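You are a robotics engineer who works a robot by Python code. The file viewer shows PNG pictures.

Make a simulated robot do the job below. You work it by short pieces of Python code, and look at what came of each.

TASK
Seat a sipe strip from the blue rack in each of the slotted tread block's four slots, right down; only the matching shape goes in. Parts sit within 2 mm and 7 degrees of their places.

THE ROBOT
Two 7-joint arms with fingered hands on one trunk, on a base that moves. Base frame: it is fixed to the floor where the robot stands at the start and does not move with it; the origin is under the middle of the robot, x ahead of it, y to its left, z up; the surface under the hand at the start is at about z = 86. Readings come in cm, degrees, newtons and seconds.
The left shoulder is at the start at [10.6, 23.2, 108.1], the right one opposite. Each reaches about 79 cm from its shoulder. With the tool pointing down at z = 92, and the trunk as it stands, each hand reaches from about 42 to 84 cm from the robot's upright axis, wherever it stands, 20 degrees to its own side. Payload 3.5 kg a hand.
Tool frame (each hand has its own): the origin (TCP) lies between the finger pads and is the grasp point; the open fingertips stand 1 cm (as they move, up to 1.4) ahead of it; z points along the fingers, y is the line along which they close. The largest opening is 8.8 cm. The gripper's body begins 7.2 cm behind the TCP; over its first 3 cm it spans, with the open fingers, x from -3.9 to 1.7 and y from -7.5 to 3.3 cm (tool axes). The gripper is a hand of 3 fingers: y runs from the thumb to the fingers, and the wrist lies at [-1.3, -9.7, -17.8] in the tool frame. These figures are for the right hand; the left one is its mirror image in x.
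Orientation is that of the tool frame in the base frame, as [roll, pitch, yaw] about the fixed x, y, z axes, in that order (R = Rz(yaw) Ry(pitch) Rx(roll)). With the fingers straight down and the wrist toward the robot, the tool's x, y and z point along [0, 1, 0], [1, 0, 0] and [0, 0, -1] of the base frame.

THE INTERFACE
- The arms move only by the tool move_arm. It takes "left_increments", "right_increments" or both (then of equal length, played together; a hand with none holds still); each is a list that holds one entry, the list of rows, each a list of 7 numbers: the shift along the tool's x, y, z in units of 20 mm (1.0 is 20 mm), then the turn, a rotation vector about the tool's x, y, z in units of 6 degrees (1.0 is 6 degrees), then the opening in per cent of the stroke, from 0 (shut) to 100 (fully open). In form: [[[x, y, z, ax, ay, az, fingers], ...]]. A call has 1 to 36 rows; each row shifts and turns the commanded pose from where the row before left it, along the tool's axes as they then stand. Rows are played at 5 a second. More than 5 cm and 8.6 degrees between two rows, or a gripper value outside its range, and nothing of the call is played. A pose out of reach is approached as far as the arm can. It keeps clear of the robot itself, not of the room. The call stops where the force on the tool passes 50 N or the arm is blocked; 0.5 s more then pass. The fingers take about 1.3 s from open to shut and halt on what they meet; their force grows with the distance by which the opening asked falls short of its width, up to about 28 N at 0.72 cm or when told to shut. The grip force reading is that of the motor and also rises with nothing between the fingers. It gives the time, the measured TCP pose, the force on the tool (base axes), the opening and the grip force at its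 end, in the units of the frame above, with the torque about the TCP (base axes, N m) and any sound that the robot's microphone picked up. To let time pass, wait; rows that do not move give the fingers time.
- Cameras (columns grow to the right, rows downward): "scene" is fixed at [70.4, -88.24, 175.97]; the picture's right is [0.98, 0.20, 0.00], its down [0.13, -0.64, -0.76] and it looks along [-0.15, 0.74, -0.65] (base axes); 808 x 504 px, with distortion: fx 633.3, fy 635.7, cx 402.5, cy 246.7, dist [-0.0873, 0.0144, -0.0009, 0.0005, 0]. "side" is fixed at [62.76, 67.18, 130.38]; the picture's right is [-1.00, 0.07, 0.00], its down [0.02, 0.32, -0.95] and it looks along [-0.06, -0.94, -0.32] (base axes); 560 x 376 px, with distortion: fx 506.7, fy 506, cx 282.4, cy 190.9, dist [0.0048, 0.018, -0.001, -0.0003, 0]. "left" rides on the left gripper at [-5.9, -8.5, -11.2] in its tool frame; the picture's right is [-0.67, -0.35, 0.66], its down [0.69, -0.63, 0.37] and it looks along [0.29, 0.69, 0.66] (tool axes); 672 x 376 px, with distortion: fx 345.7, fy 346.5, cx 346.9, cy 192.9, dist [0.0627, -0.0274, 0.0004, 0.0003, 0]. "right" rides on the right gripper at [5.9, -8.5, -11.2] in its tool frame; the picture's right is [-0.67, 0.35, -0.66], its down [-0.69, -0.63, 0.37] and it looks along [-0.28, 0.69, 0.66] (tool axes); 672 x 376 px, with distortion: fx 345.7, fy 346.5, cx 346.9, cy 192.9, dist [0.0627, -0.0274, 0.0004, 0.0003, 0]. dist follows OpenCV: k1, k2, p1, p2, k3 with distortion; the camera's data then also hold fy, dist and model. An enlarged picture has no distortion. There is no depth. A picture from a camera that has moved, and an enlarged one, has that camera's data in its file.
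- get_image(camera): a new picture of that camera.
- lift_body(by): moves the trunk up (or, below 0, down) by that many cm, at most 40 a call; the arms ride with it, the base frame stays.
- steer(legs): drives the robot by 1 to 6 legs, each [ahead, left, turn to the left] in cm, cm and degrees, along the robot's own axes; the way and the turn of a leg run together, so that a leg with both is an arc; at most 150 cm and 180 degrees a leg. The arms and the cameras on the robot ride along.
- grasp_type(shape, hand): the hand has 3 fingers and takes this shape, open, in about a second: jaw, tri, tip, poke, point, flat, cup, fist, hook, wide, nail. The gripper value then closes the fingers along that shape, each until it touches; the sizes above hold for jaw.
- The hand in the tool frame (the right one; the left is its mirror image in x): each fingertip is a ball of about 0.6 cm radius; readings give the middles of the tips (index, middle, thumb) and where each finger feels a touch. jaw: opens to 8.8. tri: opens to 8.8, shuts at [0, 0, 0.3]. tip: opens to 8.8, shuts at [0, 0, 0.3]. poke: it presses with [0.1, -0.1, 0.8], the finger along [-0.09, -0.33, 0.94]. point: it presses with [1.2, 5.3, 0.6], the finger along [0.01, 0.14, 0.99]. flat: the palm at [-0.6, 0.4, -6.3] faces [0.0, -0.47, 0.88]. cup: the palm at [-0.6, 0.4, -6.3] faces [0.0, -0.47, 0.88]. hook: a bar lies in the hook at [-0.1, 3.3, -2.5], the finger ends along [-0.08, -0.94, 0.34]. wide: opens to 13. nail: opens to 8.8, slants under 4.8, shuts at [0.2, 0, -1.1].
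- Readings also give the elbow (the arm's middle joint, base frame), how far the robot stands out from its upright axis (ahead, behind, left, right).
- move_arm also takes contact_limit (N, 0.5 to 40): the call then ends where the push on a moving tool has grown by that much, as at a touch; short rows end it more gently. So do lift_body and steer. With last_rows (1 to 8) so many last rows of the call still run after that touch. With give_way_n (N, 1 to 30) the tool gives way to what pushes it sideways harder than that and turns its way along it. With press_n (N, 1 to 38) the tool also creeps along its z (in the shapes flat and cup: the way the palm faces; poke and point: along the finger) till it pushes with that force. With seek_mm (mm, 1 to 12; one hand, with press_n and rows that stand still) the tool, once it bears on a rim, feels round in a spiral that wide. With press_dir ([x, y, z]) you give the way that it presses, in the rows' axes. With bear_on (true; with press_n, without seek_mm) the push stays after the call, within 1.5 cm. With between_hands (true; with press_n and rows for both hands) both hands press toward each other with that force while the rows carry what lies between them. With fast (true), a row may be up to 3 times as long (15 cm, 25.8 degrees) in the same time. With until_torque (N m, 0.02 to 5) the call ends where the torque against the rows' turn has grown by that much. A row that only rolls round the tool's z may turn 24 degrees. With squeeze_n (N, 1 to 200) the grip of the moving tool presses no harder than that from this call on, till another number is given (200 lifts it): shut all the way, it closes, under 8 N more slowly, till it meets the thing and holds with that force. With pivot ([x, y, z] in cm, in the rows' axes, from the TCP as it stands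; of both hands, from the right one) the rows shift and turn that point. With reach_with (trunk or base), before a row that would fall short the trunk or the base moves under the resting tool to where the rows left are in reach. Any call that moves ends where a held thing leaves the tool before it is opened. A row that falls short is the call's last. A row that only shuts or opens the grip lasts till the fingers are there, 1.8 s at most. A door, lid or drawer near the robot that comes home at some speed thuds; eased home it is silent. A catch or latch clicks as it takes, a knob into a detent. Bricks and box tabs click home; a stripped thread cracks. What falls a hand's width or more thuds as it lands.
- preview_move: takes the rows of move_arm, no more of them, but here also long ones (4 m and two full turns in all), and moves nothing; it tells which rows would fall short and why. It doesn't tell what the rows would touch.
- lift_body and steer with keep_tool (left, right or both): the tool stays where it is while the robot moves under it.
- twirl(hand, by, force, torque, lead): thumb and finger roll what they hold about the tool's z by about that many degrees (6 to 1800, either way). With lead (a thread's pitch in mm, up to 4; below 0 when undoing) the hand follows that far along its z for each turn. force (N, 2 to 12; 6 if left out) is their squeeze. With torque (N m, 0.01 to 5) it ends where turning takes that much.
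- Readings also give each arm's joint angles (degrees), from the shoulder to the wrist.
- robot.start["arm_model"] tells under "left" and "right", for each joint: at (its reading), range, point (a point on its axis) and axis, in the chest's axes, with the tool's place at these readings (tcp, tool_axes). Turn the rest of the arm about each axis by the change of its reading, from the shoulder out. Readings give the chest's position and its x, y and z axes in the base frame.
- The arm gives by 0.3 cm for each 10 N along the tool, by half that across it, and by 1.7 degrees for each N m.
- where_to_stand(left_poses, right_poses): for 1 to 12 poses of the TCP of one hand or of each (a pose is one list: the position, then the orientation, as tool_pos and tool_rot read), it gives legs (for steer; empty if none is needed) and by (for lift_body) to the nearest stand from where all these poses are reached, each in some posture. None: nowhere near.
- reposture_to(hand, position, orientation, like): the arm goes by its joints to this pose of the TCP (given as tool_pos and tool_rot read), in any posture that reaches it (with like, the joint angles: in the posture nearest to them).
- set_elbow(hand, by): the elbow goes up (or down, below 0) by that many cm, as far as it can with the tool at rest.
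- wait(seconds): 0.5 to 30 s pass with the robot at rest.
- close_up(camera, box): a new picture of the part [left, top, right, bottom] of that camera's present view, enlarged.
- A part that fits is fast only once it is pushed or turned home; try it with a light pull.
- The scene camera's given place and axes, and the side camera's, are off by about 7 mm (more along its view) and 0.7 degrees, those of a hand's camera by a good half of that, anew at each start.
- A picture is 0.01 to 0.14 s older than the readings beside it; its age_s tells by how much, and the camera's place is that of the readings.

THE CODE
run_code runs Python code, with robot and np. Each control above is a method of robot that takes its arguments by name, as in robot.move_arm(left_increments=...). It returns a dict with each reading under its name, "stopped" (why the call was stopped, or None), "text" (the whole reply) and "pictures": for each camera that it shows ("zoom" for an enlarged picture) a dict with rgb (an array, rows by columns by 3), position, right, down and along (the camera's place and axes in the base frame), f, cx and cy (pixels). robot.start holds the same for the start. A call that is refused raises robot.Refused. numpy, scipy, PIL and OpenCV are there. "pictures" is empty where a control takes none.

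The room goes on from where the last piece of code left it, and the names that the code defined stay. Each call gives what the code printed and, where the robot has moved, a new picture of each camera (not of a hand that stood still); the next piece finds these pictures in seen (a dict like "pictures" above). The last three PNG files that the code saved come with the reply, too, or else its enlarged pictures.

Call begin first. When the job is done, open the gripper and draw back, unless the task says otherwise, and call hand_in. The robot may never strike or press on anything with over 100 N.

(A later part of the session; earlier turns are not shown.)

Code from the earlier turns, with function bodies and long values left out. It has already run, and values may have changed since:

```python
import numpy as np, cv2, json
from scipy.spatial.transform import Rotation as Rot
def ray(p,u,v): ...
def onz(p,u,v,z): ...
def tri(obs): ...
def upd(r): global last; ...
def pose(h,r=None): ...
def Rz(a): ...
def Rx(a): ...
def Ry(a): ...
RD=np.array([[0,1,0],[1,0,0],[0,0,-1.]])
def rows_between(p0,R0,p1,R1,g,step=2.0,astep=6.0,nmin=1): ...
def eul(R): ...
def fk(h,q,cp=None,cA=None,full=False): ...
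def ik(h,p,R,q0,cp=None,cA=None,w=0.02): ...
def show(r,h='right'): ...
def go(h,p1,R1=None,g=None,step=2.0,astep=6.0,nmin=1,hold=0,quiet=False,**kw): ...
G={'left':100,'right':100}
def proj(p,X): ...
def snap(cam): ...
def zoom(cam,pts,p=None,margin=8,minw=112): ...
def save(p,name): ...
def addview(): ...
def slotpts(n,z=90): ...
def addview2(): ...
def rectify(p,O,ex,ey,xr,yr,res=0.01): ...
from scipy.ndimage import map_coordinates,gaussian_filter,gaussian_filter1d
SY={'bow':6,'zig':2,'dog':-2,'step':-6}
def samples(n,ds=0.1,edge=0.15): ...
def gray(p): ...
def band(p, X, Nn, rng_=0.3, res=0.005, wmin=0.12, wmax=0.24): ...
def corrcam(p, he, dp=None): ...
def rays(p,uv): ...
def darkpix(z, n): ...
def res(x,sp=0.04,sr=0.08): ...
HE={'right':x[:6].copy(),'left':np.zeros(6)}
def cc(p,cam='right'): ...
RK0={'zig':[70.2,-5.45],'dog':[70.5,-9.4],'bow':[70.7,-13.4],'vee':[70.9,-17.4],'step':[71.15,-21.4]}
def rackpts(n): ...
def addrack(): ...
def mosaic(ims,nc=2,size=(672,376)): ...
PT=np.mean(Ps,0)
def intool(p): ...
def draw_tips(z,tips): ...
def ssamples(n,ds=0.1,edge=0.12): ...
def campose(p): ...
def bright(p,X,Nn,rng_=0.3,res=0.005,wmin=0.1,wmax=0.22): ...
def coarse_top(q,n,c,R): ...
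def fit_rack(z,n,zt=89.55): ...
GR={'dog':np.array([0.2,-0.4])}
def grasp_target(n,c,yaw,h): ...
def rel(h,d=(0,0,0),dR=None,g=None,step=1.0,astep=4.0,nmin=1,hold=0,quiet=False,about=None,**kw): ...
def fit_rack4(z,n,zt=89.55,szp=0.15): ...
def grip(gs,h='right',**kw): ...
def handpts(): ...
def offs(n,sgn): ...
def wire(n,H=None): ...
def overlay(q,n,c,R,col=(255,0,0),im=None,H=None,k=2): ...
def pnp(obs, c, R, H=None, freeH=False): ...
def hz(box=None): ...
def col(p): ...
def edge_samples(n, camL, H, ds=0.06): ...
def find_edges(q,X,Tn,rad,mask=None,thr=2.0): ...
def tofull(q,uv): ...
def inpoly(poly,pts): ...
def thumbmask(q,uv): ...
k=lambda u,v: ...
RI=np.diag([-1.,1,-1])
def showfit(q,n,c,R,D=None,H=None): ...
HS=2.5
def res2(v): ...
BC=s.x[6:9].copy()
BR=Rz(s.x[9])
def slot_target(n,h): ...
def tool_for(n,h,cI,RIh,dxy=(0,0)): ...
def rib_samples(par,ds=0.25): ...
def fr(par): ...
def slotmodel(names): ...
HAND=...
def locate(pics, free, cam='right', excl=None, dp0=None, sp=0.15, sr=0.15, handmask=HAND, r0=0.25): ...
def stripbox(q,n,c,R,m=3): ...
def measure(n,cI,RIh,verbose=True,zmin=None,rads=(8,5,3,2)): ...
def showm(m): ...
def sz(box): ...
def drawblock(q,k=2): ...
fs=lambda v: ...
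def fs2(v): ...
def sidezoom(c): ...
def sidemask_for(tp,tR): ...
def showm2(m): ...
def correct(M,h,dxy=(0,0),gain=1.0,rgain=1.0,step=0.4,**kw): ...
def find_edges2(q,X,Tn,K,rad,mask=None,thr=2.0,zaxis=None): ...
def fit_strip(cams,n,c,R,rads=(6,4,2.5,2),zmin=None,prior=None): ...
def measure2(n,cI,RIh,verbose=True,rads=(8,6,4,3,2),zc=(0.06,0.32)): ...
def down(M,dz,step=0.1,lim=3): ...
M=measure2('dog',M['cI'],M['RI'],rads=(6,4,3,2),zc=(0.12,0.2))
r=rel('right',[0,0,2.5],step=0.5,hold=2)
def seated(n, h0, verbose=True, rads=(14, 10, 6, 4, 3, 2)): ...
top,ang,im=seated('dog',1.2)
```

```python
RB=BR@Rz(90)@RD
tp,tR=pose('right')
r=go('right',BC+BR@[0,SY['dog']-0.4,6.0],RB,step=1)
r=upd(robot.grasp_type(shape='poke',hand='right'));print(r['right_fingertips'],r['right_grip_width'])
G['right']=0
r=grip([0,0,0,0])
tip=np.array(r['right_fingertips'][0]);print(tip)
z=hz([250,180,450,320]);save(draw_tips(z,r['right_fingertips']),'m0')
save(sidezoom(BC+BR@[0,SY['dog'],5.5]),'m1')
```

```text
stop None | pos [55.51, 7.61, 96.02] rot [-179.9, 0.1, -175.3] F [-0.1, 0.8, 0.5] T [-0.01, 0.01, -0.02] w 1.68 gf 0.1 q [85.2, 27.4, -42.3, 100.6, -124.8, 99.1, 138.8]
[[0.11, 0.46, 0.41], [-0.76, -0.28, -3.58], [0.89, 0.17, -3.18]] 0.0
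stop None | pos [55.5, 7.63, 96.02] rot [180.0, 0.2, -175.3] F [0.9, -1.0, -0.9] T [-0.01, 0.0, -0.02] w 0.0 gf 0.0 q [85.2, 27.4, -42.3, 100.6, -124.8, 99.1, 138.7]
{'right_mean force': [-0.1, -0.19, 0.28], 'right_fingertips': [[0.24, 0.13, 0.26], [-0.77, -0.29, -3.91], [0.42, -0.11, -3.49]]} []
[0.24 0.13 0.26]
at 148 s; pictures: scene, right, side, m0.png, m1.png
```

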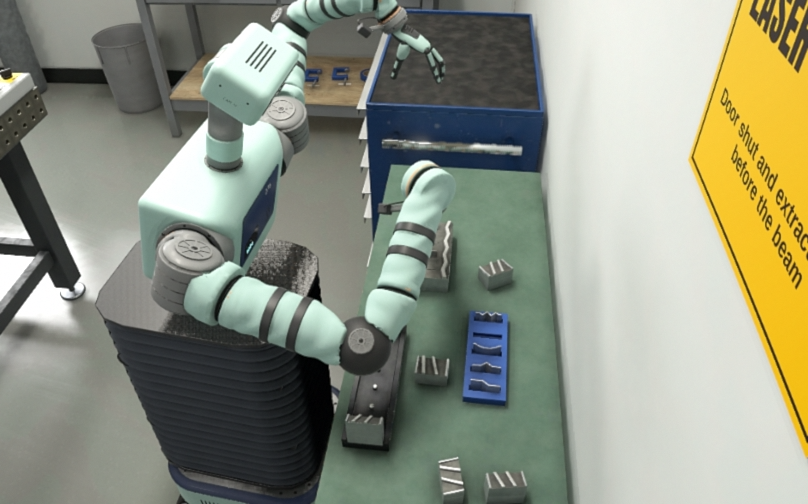

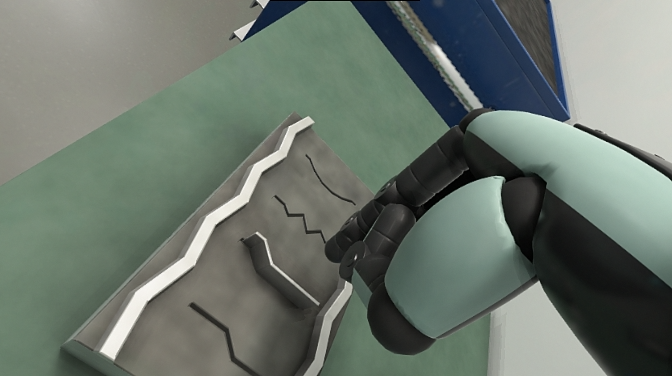

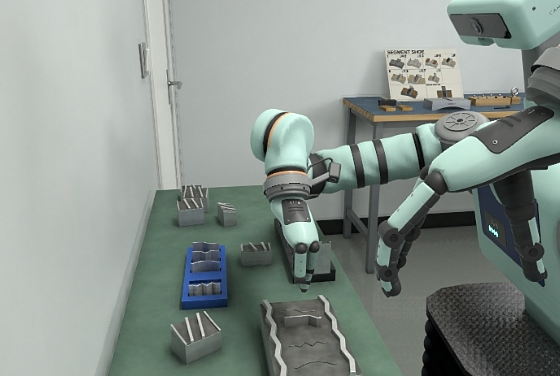

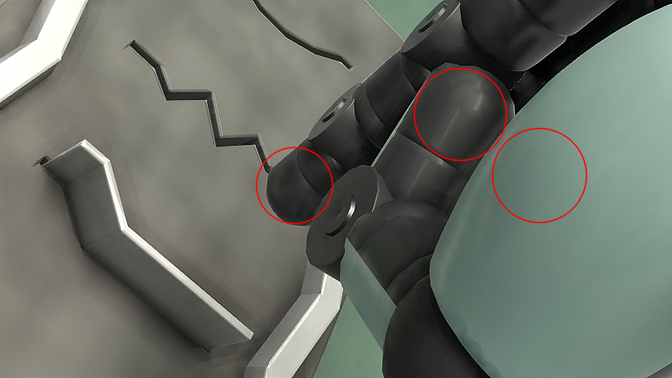

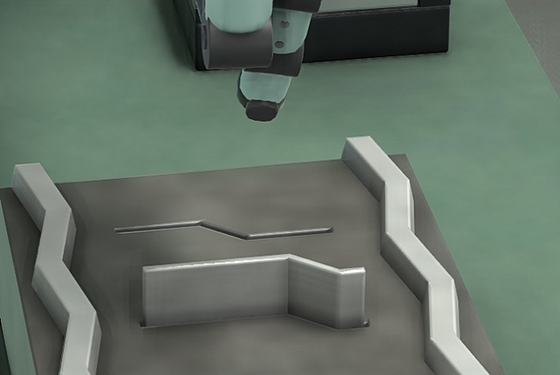

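```python
FREE=['bow','zig','step']
def where(excl=None):
    z2=hz([120,110,400,376]);q=intool(z2)
    dp,li=locate([z2],FREE,excl=excl)
    qw=corrcam(z2,HE['right'],dp)
    tR=np.c_[qw['right'],qw['down'],qw['along']]@np.c_[q['right'],q['down'],q['along']].T
    return qw['position']-tR@q['position'],tR,li
TIP=np.array([0.2,0.12,0.3])
def tip_to(n,xy,h,**kw):
    tp,tR,li=where();cur=BR.T@(tp+tR@TIP-BC)-[0,SY[n],0];print('tip at',cur,li['mad'])
    return rel('right',BR@(np.r_[xy,h]-cur),**kw)
r=tip_to('dog',(0,-0.4),2.6,step=0.6,hold=2,contact_limit=3)
r=tip_to('dog',(0,-0.4),2.3,step=0.2,hold=2,contact_limit=3)
for i in range(6):
    r=rel('right',[0,0,-0.15],hold=3,quiet=True,contact_limit=12)
    print(r['stopped'],r['right_tool_pos'],r.get('right_mean force'),r['right_wrist_force'],r.get('right_touch'),r['right_fingertips'][0])
    if r['stopped'] or r['right_wrist_force'][2]>7: break
top,ang,im=seated('dog',1.2);save(im,'m1');save(hz([220,170,420,320]),'m0')
```

```text
tip at [-0.236 -0.298  5.739] 0.0068
stop None | pos [55.64, 7.56, 92.96] rot [-179.9, 0.2, -175.3] F [-0.4, -0.3, 0.0] T [0.0, 0.03, 0.0] w 0.0 gf 0.1 q [81.6, 27.3, -44.0, 101.1, -126.2, 96.4, 138.0]
tip at [-0.018 -0.428  2.632] 0.0084
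stop None | pos [55.81, 7.53, 92.63] rot [-179.9, 0.2, -175.3] F [0.5, -1.3, 0.2] T [0.01, 0.03, -0.01] w 0.0 gf 0.0 q [81.3, 27.1, -44.2, 101.0, -126.4, 96.1, 137.9]
None [55.68, 7.54, 92.47] [0.35, -0.36, -0.34] [0.2, -0.2, 0.1] None [0.24, 0.13, 0.26]
None [55.76, 7.44, 92.16] [0.08, 0.18, 0.07] [0.4, 0.6, 1.0] None [0.24, 0.13, 0.26]
None [55.68, 7.45, 92.07] [0.19, 0.2, 0.59] [-0.1, -0.3, -0.3] [[0.15, 0.08, 0.79], None, None] [0.24, 0.13, 0.26]
None [55.68, 7.52, 91.98] [-0.23, 0.24, 2.16] [0.1, -0.5, 2.7] [[0.19, 0.03, 0.78], None, None] [0.17, -0.12, 0.2]
None [55.68, 7.48, 91.97] [0.13, 0.37, 5.87] [-0.5, 0.8, 6.4] [[0.25, -0.04, 0.67], None, None] [0.14, 0.0, 0.19]
None [55.68, 7.5, 91.94] [-0.09, 0.29, 8.03] [-0.3, 0.9, 8.8] [[0.17, 0.07, 0.72], None, None] [0.23, -0.08, 0.26]
dog scan 1.52 48.9 top [ 0.047 -0.     1.547] ang [0.    1.402 0.   ] [[147, 0, 44]] 0.54
at 157 s; pictures: scene, right, side, m1.png, m0.png
```

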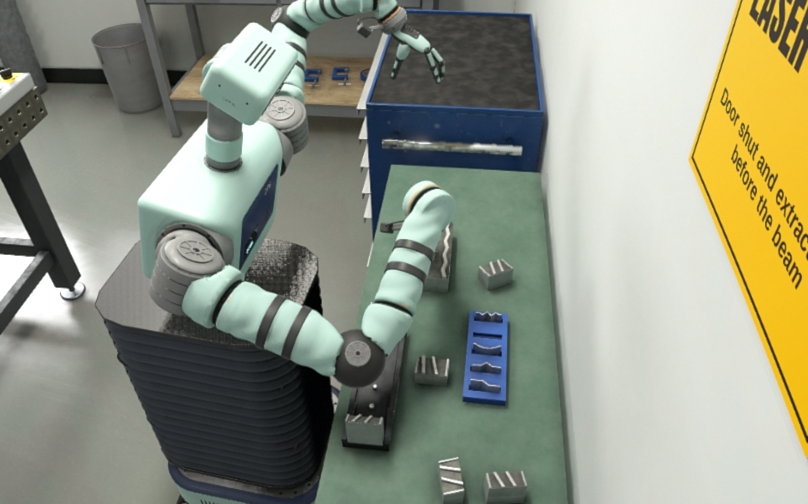

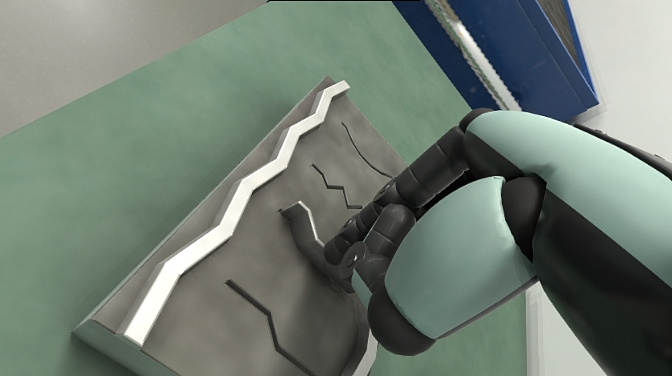

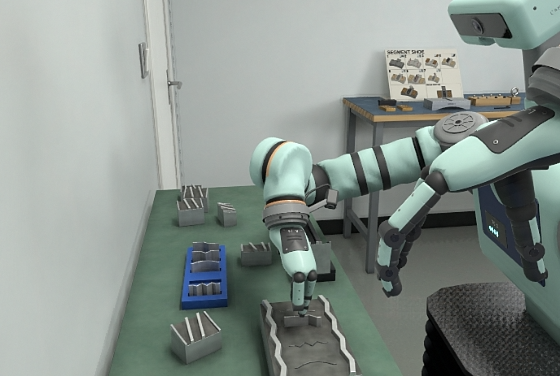

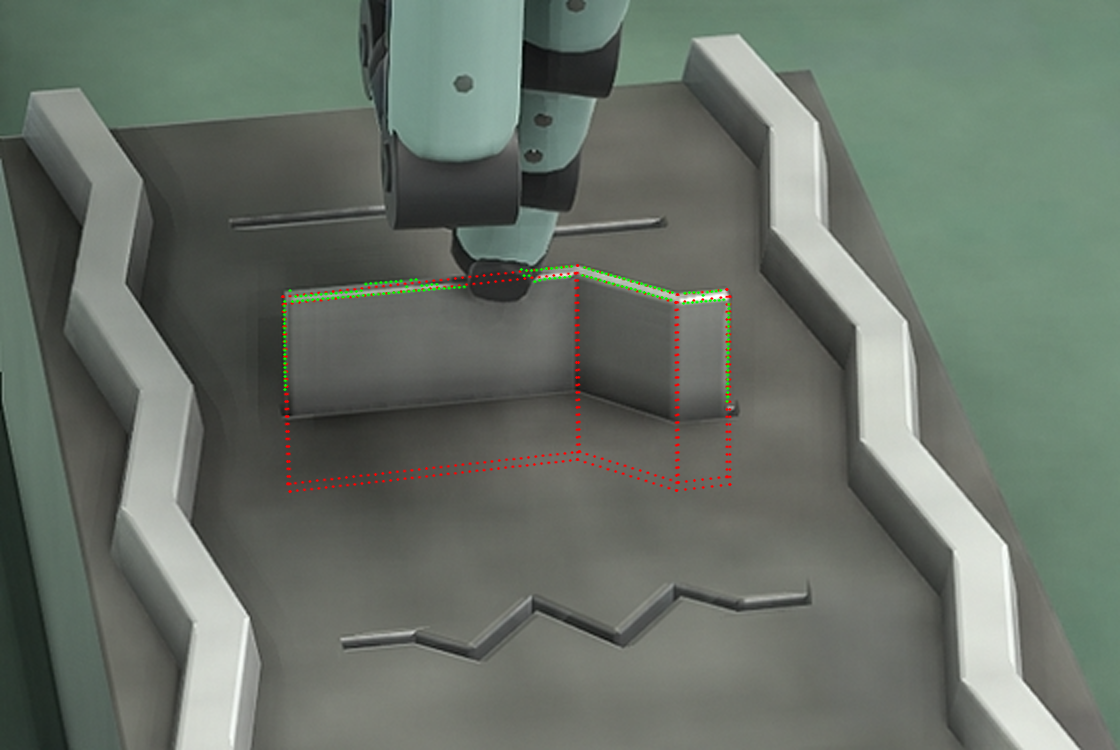

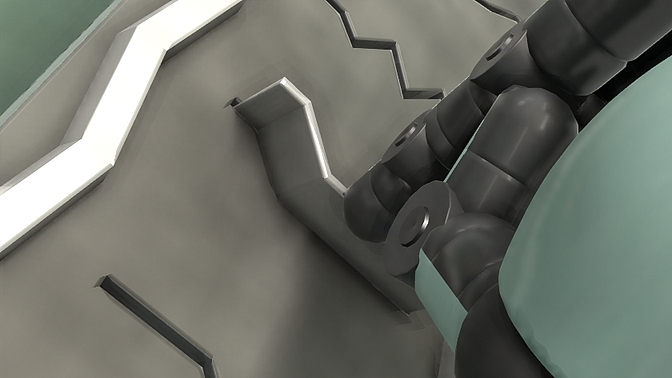

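```python
def other(r): return [l for l in r['text'].split('\n') if not l.startswith(('left','right','chest','robot','trunk','stands','clock'))]
for i in range(5):
    r=rel('right',[0,0.04,-0.15],hold=3,quiet=True,contact_limit=12)
    print(r['stopped'],r['right_tool_pos'],r.get('right_mean force'),r['right_wrist_force'],r.get('right_touch'),r['right_fingertips'][0],other(r))
    if r['stopped'] or r['right_wrist_force'][2]>16: break
top,ang,im=seated('dog',1.2);save(im,'m1')
r=rel('right',[0,0,1.5],step=0.4)
r=rel('right',[2,0,2],step=1,hold=2)
def seated2(n,h0=1.52,show_=True):
    z2=hz([120,110,400,376]);c=BC+BR@[0,SY[n],h0]
    dp,li=locate([z2],FREE)
    p=corrcam(z2,HE['right'],dp)
    uv=tofull(p,proj(p,[c+BR@np.array([a,b,h]) for a in(-2.6,2.6) for b in(-.5,.5) for h in(0,-1.5)]));lo=uv.min(0)-4;hi=uv.max(0)+4
    qw=corrcam(hz([int(max(0,lo[0])),int(max(0,lo[1])),int(min(672,hi[0])),int(min(376,hi[1]))]),HE['right'],dp);qs=sidezoom(BC+BR@[0,SY[n],2.4])
    c,R,info,D=fit_strip([(qw,lambda q,uv:inpoly(HAND,tofull(q,uv)),1),(qs,None,1.3)],n,c,BR,rads=(8,6,4,3,2),zmin=[BC[2]+0.2]*2)
    top=BR.T@(c-BC)-[0,SY[n],0];bot=BR.T@(c+R@[0,0,-HS]-BC)-[0,SY[n],0];ang=np.degrees(Rot.from_matrix(BR.T@R).as_rotvec())
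    print(n,'top',top,'bottom',bot,'ang',ang,info['n'],info['mad'],li['mad'])
    return showfit(qw,n,c,R,D[0]),showfit(qs,n,c,R,D[1])
a,b=seated2('dog');save(a,'m0');save(b,'m2')
```

```text
None [55.69, 7.6, 92.01] [0.58, -0.17, 10.76] [-0.3, 0.2, 11.6] [[0.24, -0.01, 0.77], None, None] [0.18, 0.01, 0.21] []
None [55.68, 7.58, 92.01] [0.51, -0.3, 13.88] [0.6, -1.4, 12.9] [[0.21, 0.03, 0.77], None, None] [0.23, 0.05, 0.26] []
None [55.66, 7.64, 91.97] [0.8, -0.76, 15.52] [0.6, -1.3, 15.4] [[0.25, 0.01, 0.6], None, None] [0.22, -0.02, 0.22] []
None [55.6, 7.52, 91.87] [1.03, -0.17, 19.39] [1.2, 0.1, 20.0] [[0.15, -0.11, 0.6], None, None] [0.19, -0.06, 0.17] []
dog scan 1.5 51.1 top [ 0.04  -0.     1.524] ang [0.  1.5 0. ] [[155, 0, 42]] 0.53
stop None | pos [55.76, 7.63, 92.56] rot [-180.0, 0.2, -175.4] F [0.0, 0.3, -0.1] T [0.0, -0.03, 0.0] w 0.0 gf 0.1 q [81.5, 26.9, -44.4, 100.8, -126.4, 96.0, 138.1]
stop None | pos [57.9, 7.61, 94.59] rot [179.9, 0.2, -175.4] F [1.0, 0.2, 1.1] T [0.0, 0.01, 0.01] w 0.0 gf 0.0 q [84.8, 26.9, -43.4, 95.5, -124.0, 97.1, 134.6]
dog top [0.003 0.028 1.497] bottom [-0.005  0.013 -1.003] ang [-0.341  0.172  0.117] [[174, 0, 42], [174, 0, 41]] 0.26 0.0076
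at 164 s; pictures: scene, right, side, m1.png, m0.png, m2.png
```

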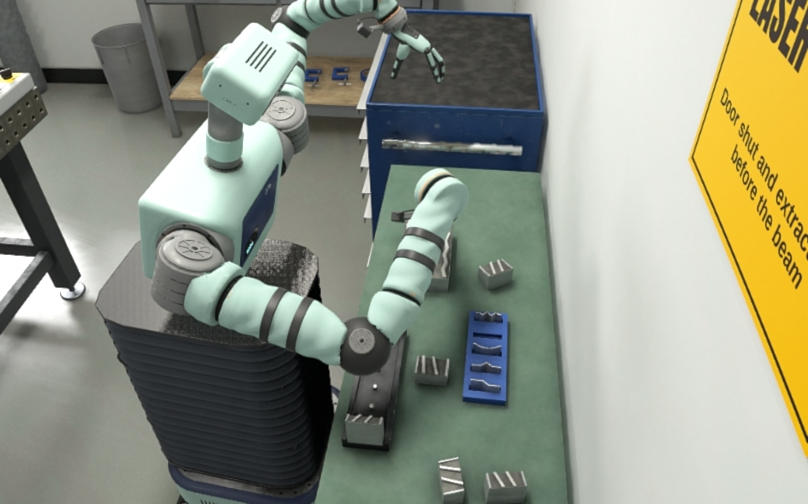

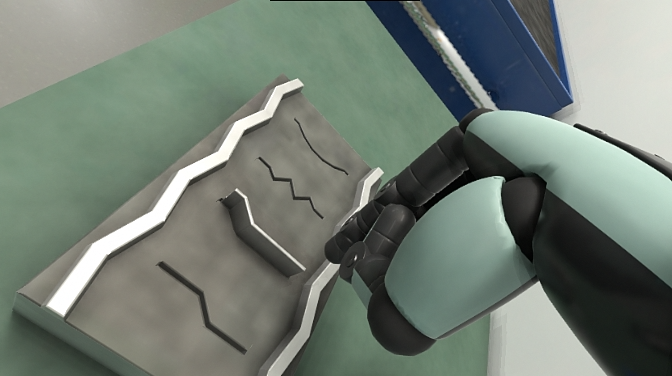

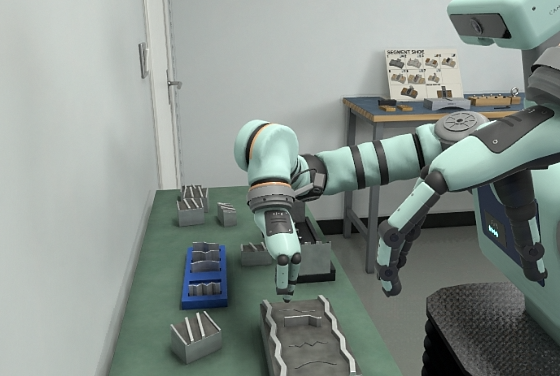

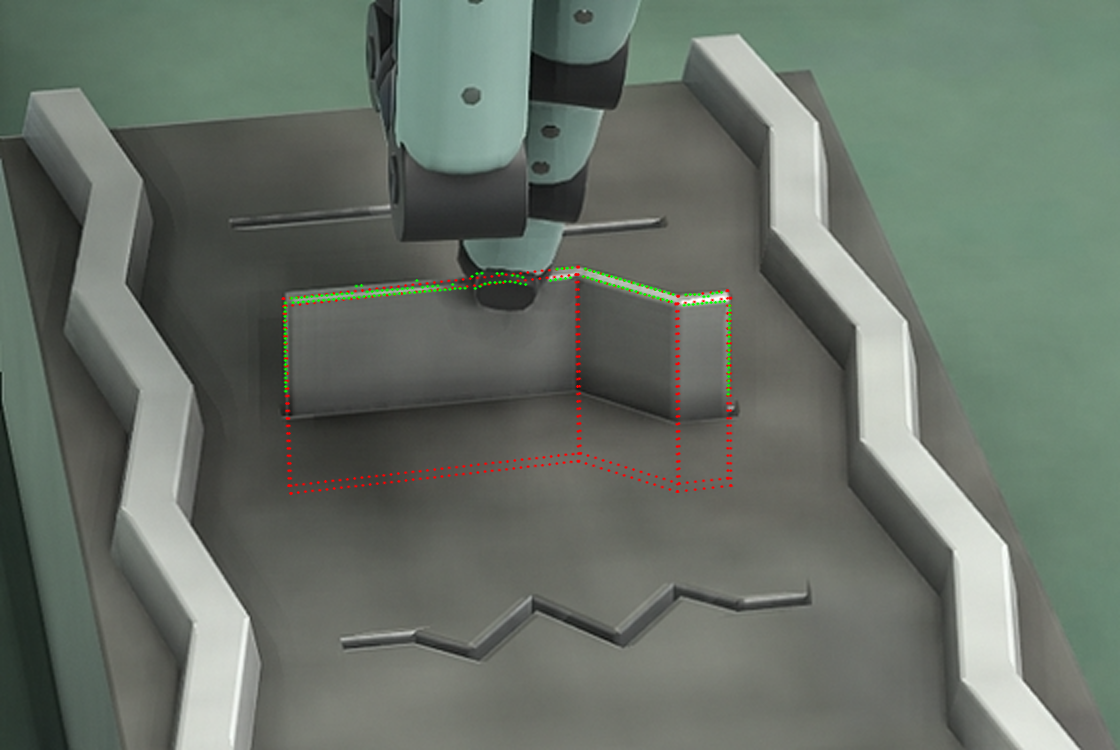

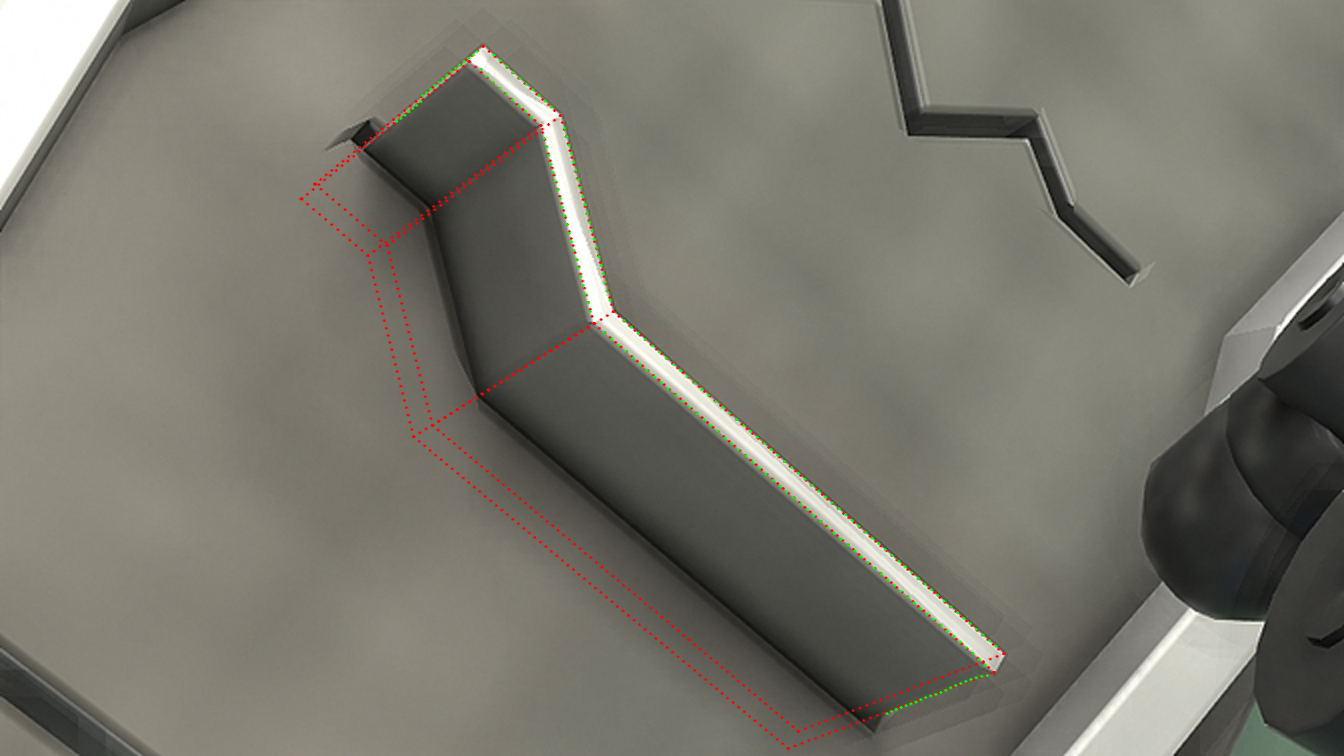

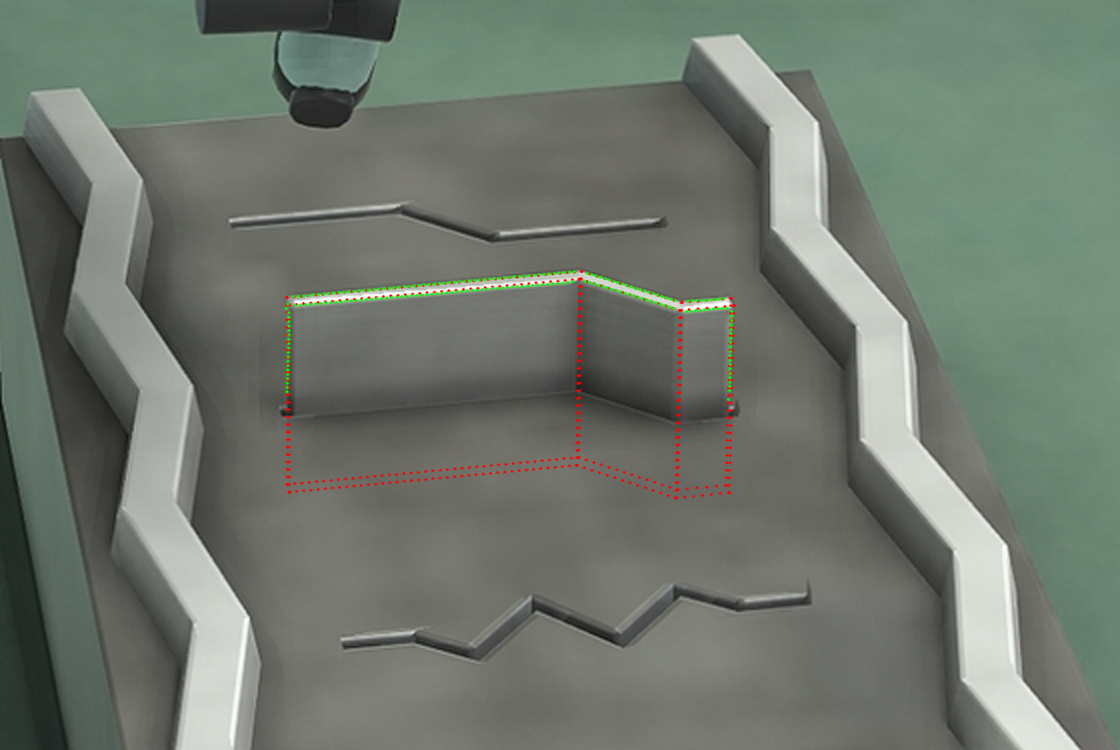

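```python
Rt=BR@Rx(-20)@Rz(90)@RD
camT=BC+BR@[-5,-6.4,18.5];t=camT-Rt@PT
p0,R0=pose('right');print(t,robot.preview_move(right_increments=[rows_between(p0,R0,t,Rt,0)])['text'].split('\n')[0])
r=rel('right',[0,0,1.5]);r=go('right',t,Rt,hold=2)
for it in range(2):
    z2=hz([100,80,420,376]);dp,li=locate([z2],FREE);q_=corrcam(z2,HE['right'],dp);cl=BR.T@(q_['position']-BC);print(cl,li)
    if it==0: rel('right',BR@[0,-6.4-cl[1],0],hold=2)
uv=tofull(q_,proj(q_,BC+BR@[1.9,-6.4,0]))[0];print(uv)
zf=corrcam(hz([int(uv[0]-50),int(uv[1]-28),int(uv[0]+50),min(376,int(uv[1]+28))]),HE['right'],dp)
im=cv2.resize(np.clip(zf['rgb'].astype(float)*1.6,0,255).astype(np.uint8),None,fx=2,fy=2,interpolation=cv2.INTER_CUBIC)
for d in (0,0.5,1.0,1.5,2.0):
    u=(proj(zf,BC+BR@[2.6,-6.4-0.3,-d])[0]+.5)*2-.5;u2=(proj(zf,BC+BR@[2.6,-6.4-0.16,-d])[0]+.5)*2-.5
    cv2.line(im,tuple(int(a) for a in u),tuple(int(a) for a in u2),(255,0,0),1);cv2.putText(im,str(d),(int(u[0])-40,int(u[1])+14),0,0.5,(255,0,0))
save(im,'m0')
```

```text
[56.345  7.91  95.068] every row is in reach
stop None | pos [57.68, 7.72, 96.15] rot [-180.0, 0.2, -175.4] F [-0.4, -1.0, -0.6] T [-0.02, 0.02, 0.0] w 0.0 gf 0.0 q [86.7, 27.1, -42.8, 95.1, -123.2, 98.3, 134.8]
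stop None | pos [56.38, 7.7, 95.05] rot [-160.1, 0.0, -174.9] F [-0.6, -0.7, 0.1] T [0.0, -0.02, 0.01] w 0.0 gf 0.0 q [99.5, 23.4, -55.9, 88.3, -125.7, 109.4, 134.3]
[-4.902 -6.679 17.975] {'n': [(0, 114), (1, 63)], 'mad': 0.0084}
stop None | pos [56.34, 8.15, 94.93] rot [-160.1, 0.0, -174.9] F [-0.6, -0.6, -0.8] T [-0.01, -0.02, -0.01] w 0.0 gf 0.1 q [99.8, 23.0, -56.0, 87.8, -125.7, 109.3, 134.4]
[-4.865 -6.316 18.062] {'n': [(0, 114), (1, 63)], 'mad': 0.0076}
[257.817 331.952]
at 167 s; pictures: scene, right, side, m0.png
```

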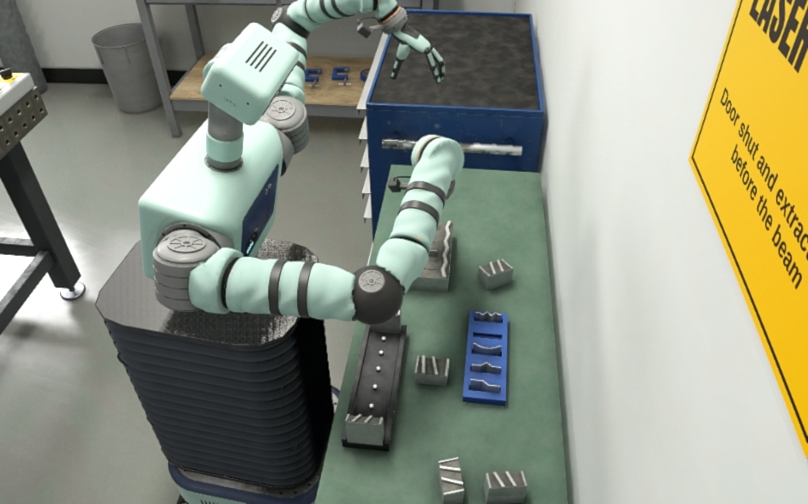

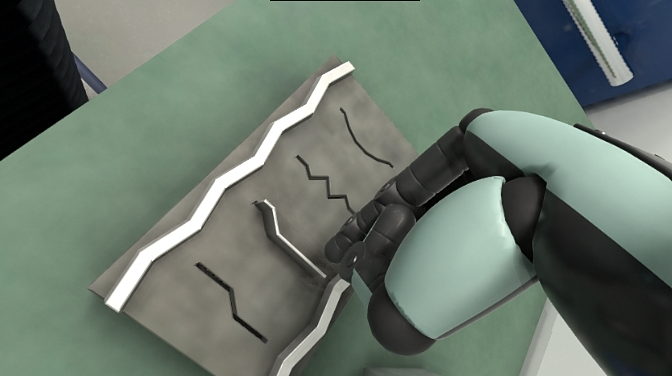

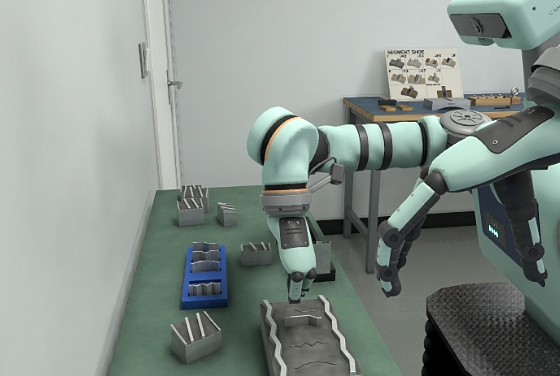

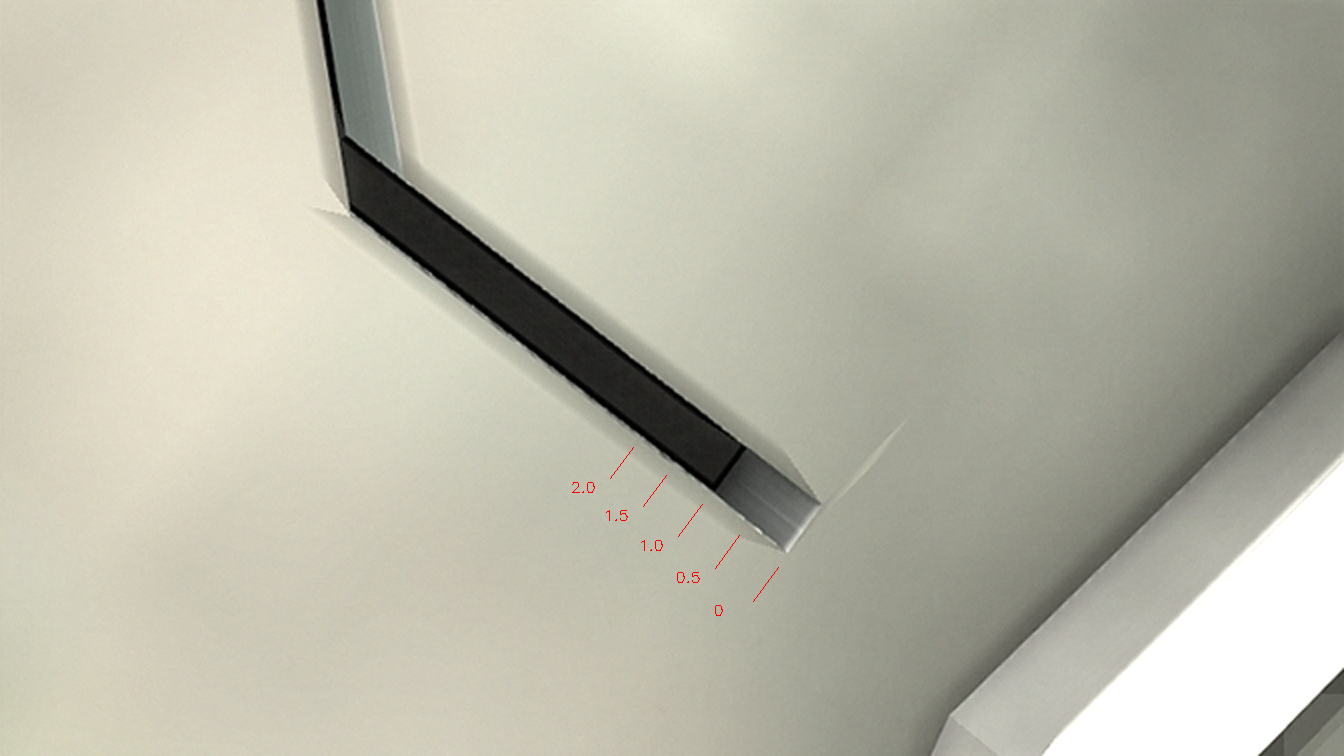

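```python
r=rel('right',[0,0,2.5])
r=go('right',[64,-6,98],Rz(93.5)@RD)
r=upd(robot.grasp_type(shape='tri',hand='right'));G['right']=100
r=grip([60,40,28,22,22,22,22,22])
GR['step']=np.array([1.48,-0.4])
def approach(n,h=-0.72):
    t,Rt=grasp_target(n,np.array([*RK0[n],89.55]),3.5,2.6)
    go('right',t+[0,0,2],Rt);go('right',t,Rt,hold=2,step=1)
    for hh,st in((0.9,0.5),(h+0.15,0.4),(h,0.2)):
        p=snap('right');z=zoom('right',rackpts(n),p);c,yaw,*o=fit_rack4(z,n);tp,tR=campose(z);t,Rt=grasp_target(n,c,yaw,hh)
        print(c,round(yaw,2),o,'move',t-tp)
        r=rel('right',t-tp,Rt@tR.T,step=st,hold=2,contact_limit=3)
        if r['stopped']: break
    p=snap('right');z=zoom('right',rackpts(n),p);c,yaw,*o=fit_rack4(z,n);tp,tR=campose(z);t,Rt=grasp_target(n,c,yaw,h)
    print('left over',t-tp,np.degrees(Rot.from_matrix(Rt@tR.T).as_rotvec()),r.get('right_touch'),r['right_fingertips'])
    save(z,'m0');save(zoom('side',rackpts(n),minw=94),'m1')
    return tR.T@(c-tp),tR.T@Rz(yaw)
cI,RIh=approach('step')
```

```text
stop None | pos [56.53, 8.17, 97.39] rot [-160.1, 0.0, -174.9] F [-0.4, -0.3, 0.2] T [-0.02, 0.01, 0.04] w 0.0 gf 0.0 q [102.7, 23.3, -55.1, 86.4, -124.1, 111.2, 133.4]
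stop None | pos [63.76, -5.99, 98.05] rot [179.8, 0.0, -176.5] F [0.1, 0.0, -0.7] T [-0.01, 0.01, -0.02] w 0.0 gf 0.1 q [83.1, 45.0, -37.2, 91.5, -112.6, 104.2, 115.6]
stop None | pos [63.59, -5.99, 97.98] rot [-180.0, 0.1, -176.5] F [-0.8, 0.6, 0.2] T [0.03, 0.0, -0.02] w 2.01 gf 0.0 q [83.2, 45.0, -37.3, 91.5, -112.6, 104.3, 115.6]
{'right_mean force': [-0.02, 0.1, 0.05], 'right_fingertips': [[0.69, 1.52, 0.32], [-0.65, 1.61, 0.31], [-0.02, -1.62, 0.19]]} []
stop None | pos [72.38, -21.85, 94.38] rot [179.9, 0.1, -176.5] F [-0.8, 0.9, 1.0] T [0.0, -0.05, 0.0] w 2.01 gf 0.1 q [84.0, 54.5, -43.9, 62.6, -106.0, 111.4, 77.9]
stop None | pos [72.25, -22.07, 92.09] rot [-180.0, 0.1, -176.5] F [-0.4, 0.3, -0.1] T [0.0, -0.01, 0.0] w 2.01 gf 0.1 q [81.3, 54.2, -43.5, 63.7, -105.8, 108.9, 78.1]
[ 70.873 -21.577  89.525] 3.38 [np.int64(84), np.float64(0.0021302924314102125)] move [-0.027  0.016 -1.709]
stop None | pos [72.2, -21.93, 90.38] rot [-180.0, 0.1, -176.5] F [0.0, 0.0, -0.5] T [0.0, 0.0, 0.02] w 2.01 gf 0.1 q [79.4, 53.6, -43.4, 64.0, -105.7, 107.0, 78.2]
[ 70.712 -21.66   89.508] 3.42 [np.int64(78), np.float64(0.0027427403494045296)] move [-0.014 -0.106 -1.336]
stop None | pos [72.19, -22.25, 89.07] rot [-180.0, 0.1, -176.5] F [0.1, -0.2, -0.3] T [-0.01, -0.02, 0.03] w 2.01 gf 0.1 q [77.5, 52.8, -41.7, 63.9, -107.4, 107.0, 77.5]
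[ 70.754 -21.795  89.5  ] 3.57 [np.int64(91), np.float64(0.003357153191402604)] move [-0.043  0.023 -0.164]
stop None | pos [72.26, -22.2, 88.87] rot [-180.0, 0.1, -176.5] F [0.1, -0.3, 1.0] T [-0.01, 0.03, 0.01] w 2.01 gf 0.0 q [77.2, 52.8, -41.7, 64.1, -107.4, 106.7, 77.7]
left over [0.001 0.022 0.036] [ 0.041 -0.023  0.117] None [[0.69, 1.52, 0.32], [-0.65, 1.61, 0.31], [0.05, -1.72, 0.22]]
at 182 s; pictures: scene, right, side, m0.png, m1.png
```

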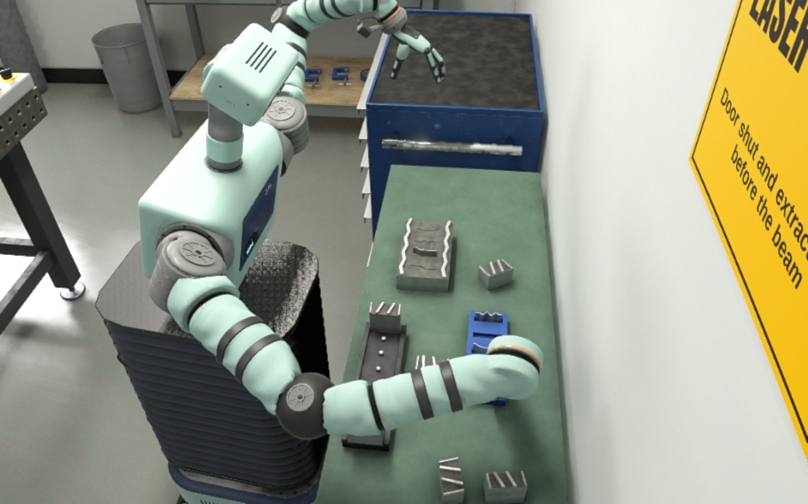

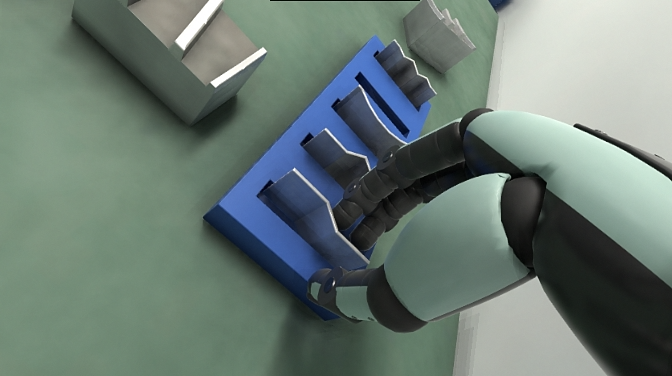

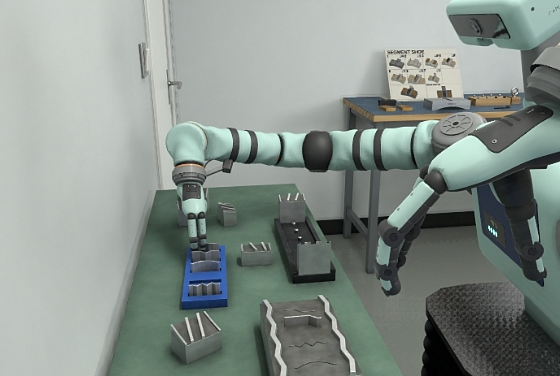

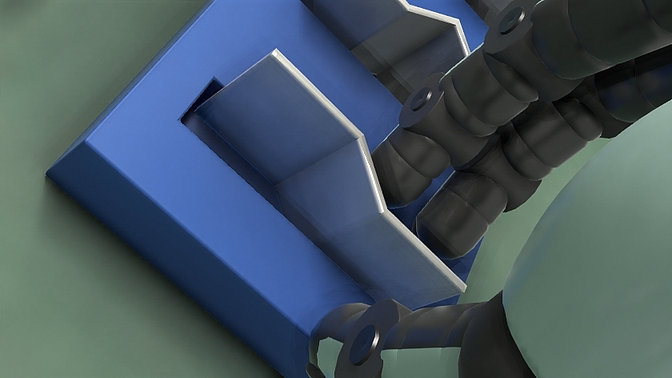

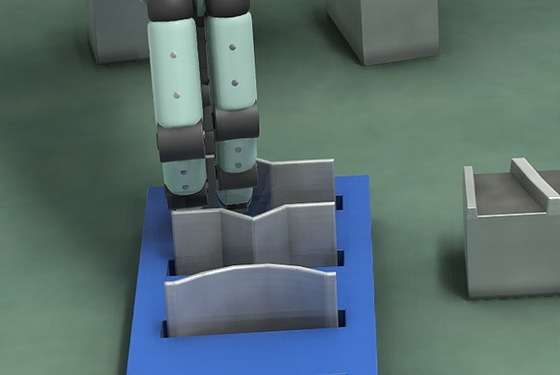

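```python
def closeon():
    r=grip([18,14,11,8,6,4,4,4],squeeze_n=5)
    r=grip([0,0,0,0,0,0],squeeze_n=5)
    r=upd(robot.wait(seconds=1.5));print(r['right_fingertips'],r.get('right_touch'),r['right_mean force'],r['right_grasp_force'],r['right_grip_width'])
    return r
r=rel('right',[0,-0.08,0],hold=1)
r=closeon()
HB=[235,160,420,305]
save(hz(),'m0')
```

```text
stop None | pos [72.22, -22.25, 88.93] rot [-180.0, 0.1, -176.5] F [0.4, -0.6, -0.1] T [0.01, 0.03, 0.0] w 2.01 gf 0.1 q [77.1, 52.9, -41.7, 64.1, -107.3, 106.8, 77.4]
stop None | pos [72.22, -22.25, 88.93] rot [-180.0, 0.1, -176.5] F [0.1, 0.2, -0.9] T [0.0, -0.02, 0.0] w 0.44 gf 0.0 q [77.2, 52.9, -41.7, 64.0, -107.3, 106.8, 77.4]
{'right_mean force': [-0.14, 0.03, -0.01], 'right_fingertips': [[0.72, 0.78, 0.32], [-0.72, 0.83, 0.3], [-0.03, -0.94, 0.16]]} []
stop None | pos [72.22, -22.2, 88.98] rot [179.9, 0.1, -176.5] F [0.3, 0.9, 1.1] T [0.01, 0.0, 0.02] w 0.0 gf 5.2 q [77.2, 52.9, -41.7, 64.0, -107.3, 106.8, 77.4]
{'right_mean force': [-0.09, 1.23, 0.71], 'right_fingertips': [[0.73, 0.53, 0.35], [-0.7, 0.58, 0.47], [0.02, -0.59, 0.38]], 'right_touch': [[0.79, 0.14, 0.5], [-0.72, 0.03, 0.51], [0.0, -0.12, 0.18]]} []
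[[0.73, 0.53, 0.35], [-0.7, 0.58, 0.47], [-0.03, -0.66, 0.19]] [[0.78, 0.12, 0.45], [-0.77, 0.1, 0.48], [0.02, -0.12, 0.19]] [0.37, 1.41, 1.18] 6.0 0.0
at 190 s; pictures: scene, right, side, m0.png
```

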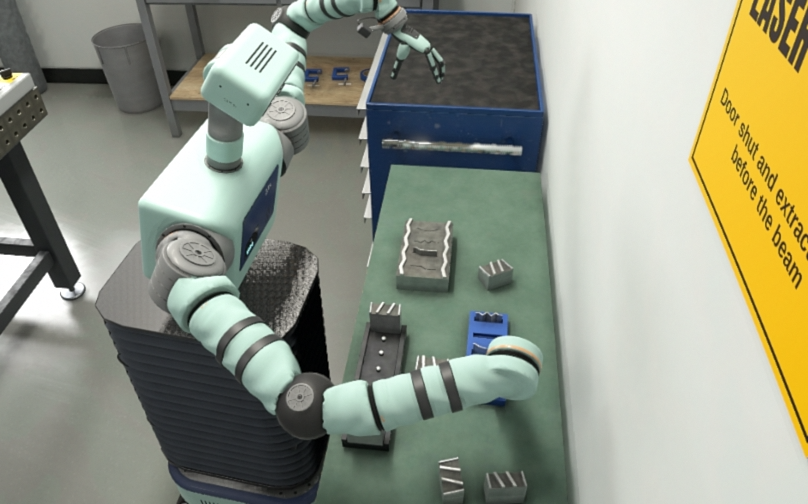

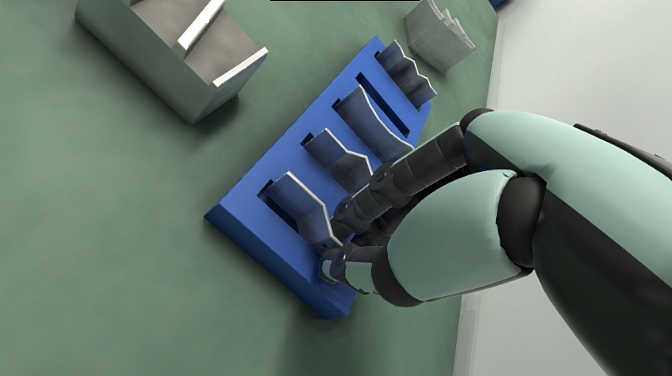

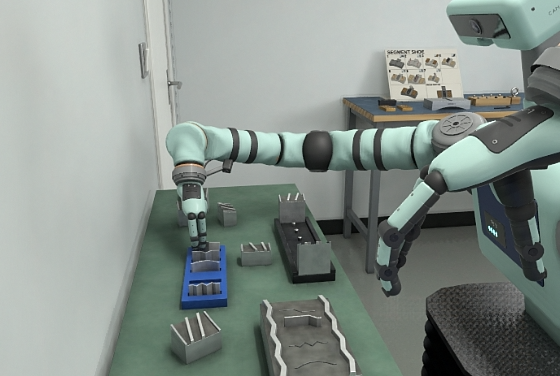

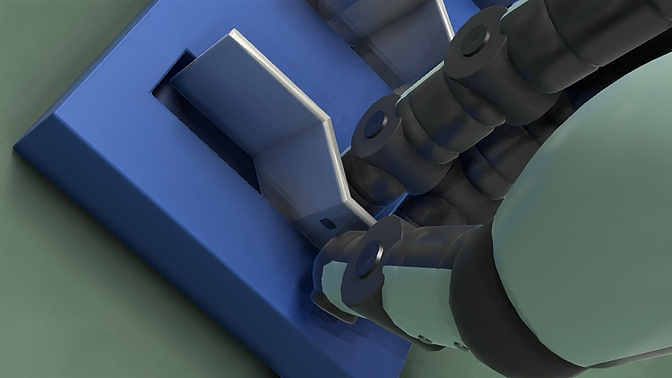

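```python
def inhand(n,cI,RIh,rads=(14,10,6,4,3,2),zm=None,box=None):
    z1=hz(box or HB);q=intool(z1)
    best=None
    for ax in (0,-8,8):
      for az in (0,-5,5):
        dR=Rot.from_euler('xz',[ax,az],degrees=True).as_matrix();pv=np.array([0,0,0.25])
        c,R,info,D=fit_strip([(q,thumbmask,1)],n,pv+dR@(cI-pv),dR@RIh,rads=rads)
        e=((proj(q,c+D[0][1]@R.T)-D[0][2])*D[0][3]).sum(1);sc=(abs(e)<0.9).sum()
        if best is None or sc>best[0]: best=(sc,c,R,info,D)
    sc,c,R,info,D=best
    print('in hand',c,np.round(eul(RI@R),2),sc,info['n'],info['mad'])
    return c,R,showfit(q,n,c,R,D[0])
r=rel('right',[0,0.15,0.05],hold=4);print(r['right_fingertips'],r.get('right_touch'),r['right_mean force'])
c_,R_,im=inhand('step',cI,RIh);save(im,'m0')
```

```text
stop None | pos [72.28, -22.14, 88.91] rot [-180.0, 0.1, -176.5] F [-0.8, -0.3, 0.5] T [0.04, 0.0, 0.01] w 0.0 gf 5.3 q [77.3, 52.7, -41.7, 64.0, -107.3, 106.7, 77.6]
[[0.73, 0.53, 0.35], [-0.73, 0.44, 0.3], [-0.03, -0.66, 0.19]] [[0.82, -0.01, 0.33], [-0.63, -0.03, 0.38], [-0.01, -0.11, 0.19]] [-0.2, 0.1, 0.21]
in hand [ 1.413  0.462 -0.409] [ 5.49 -1.15  0.19] 185 [[116, 46, 41]] 0.3
at 191 s; pictures: scene, side, m0.png
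```

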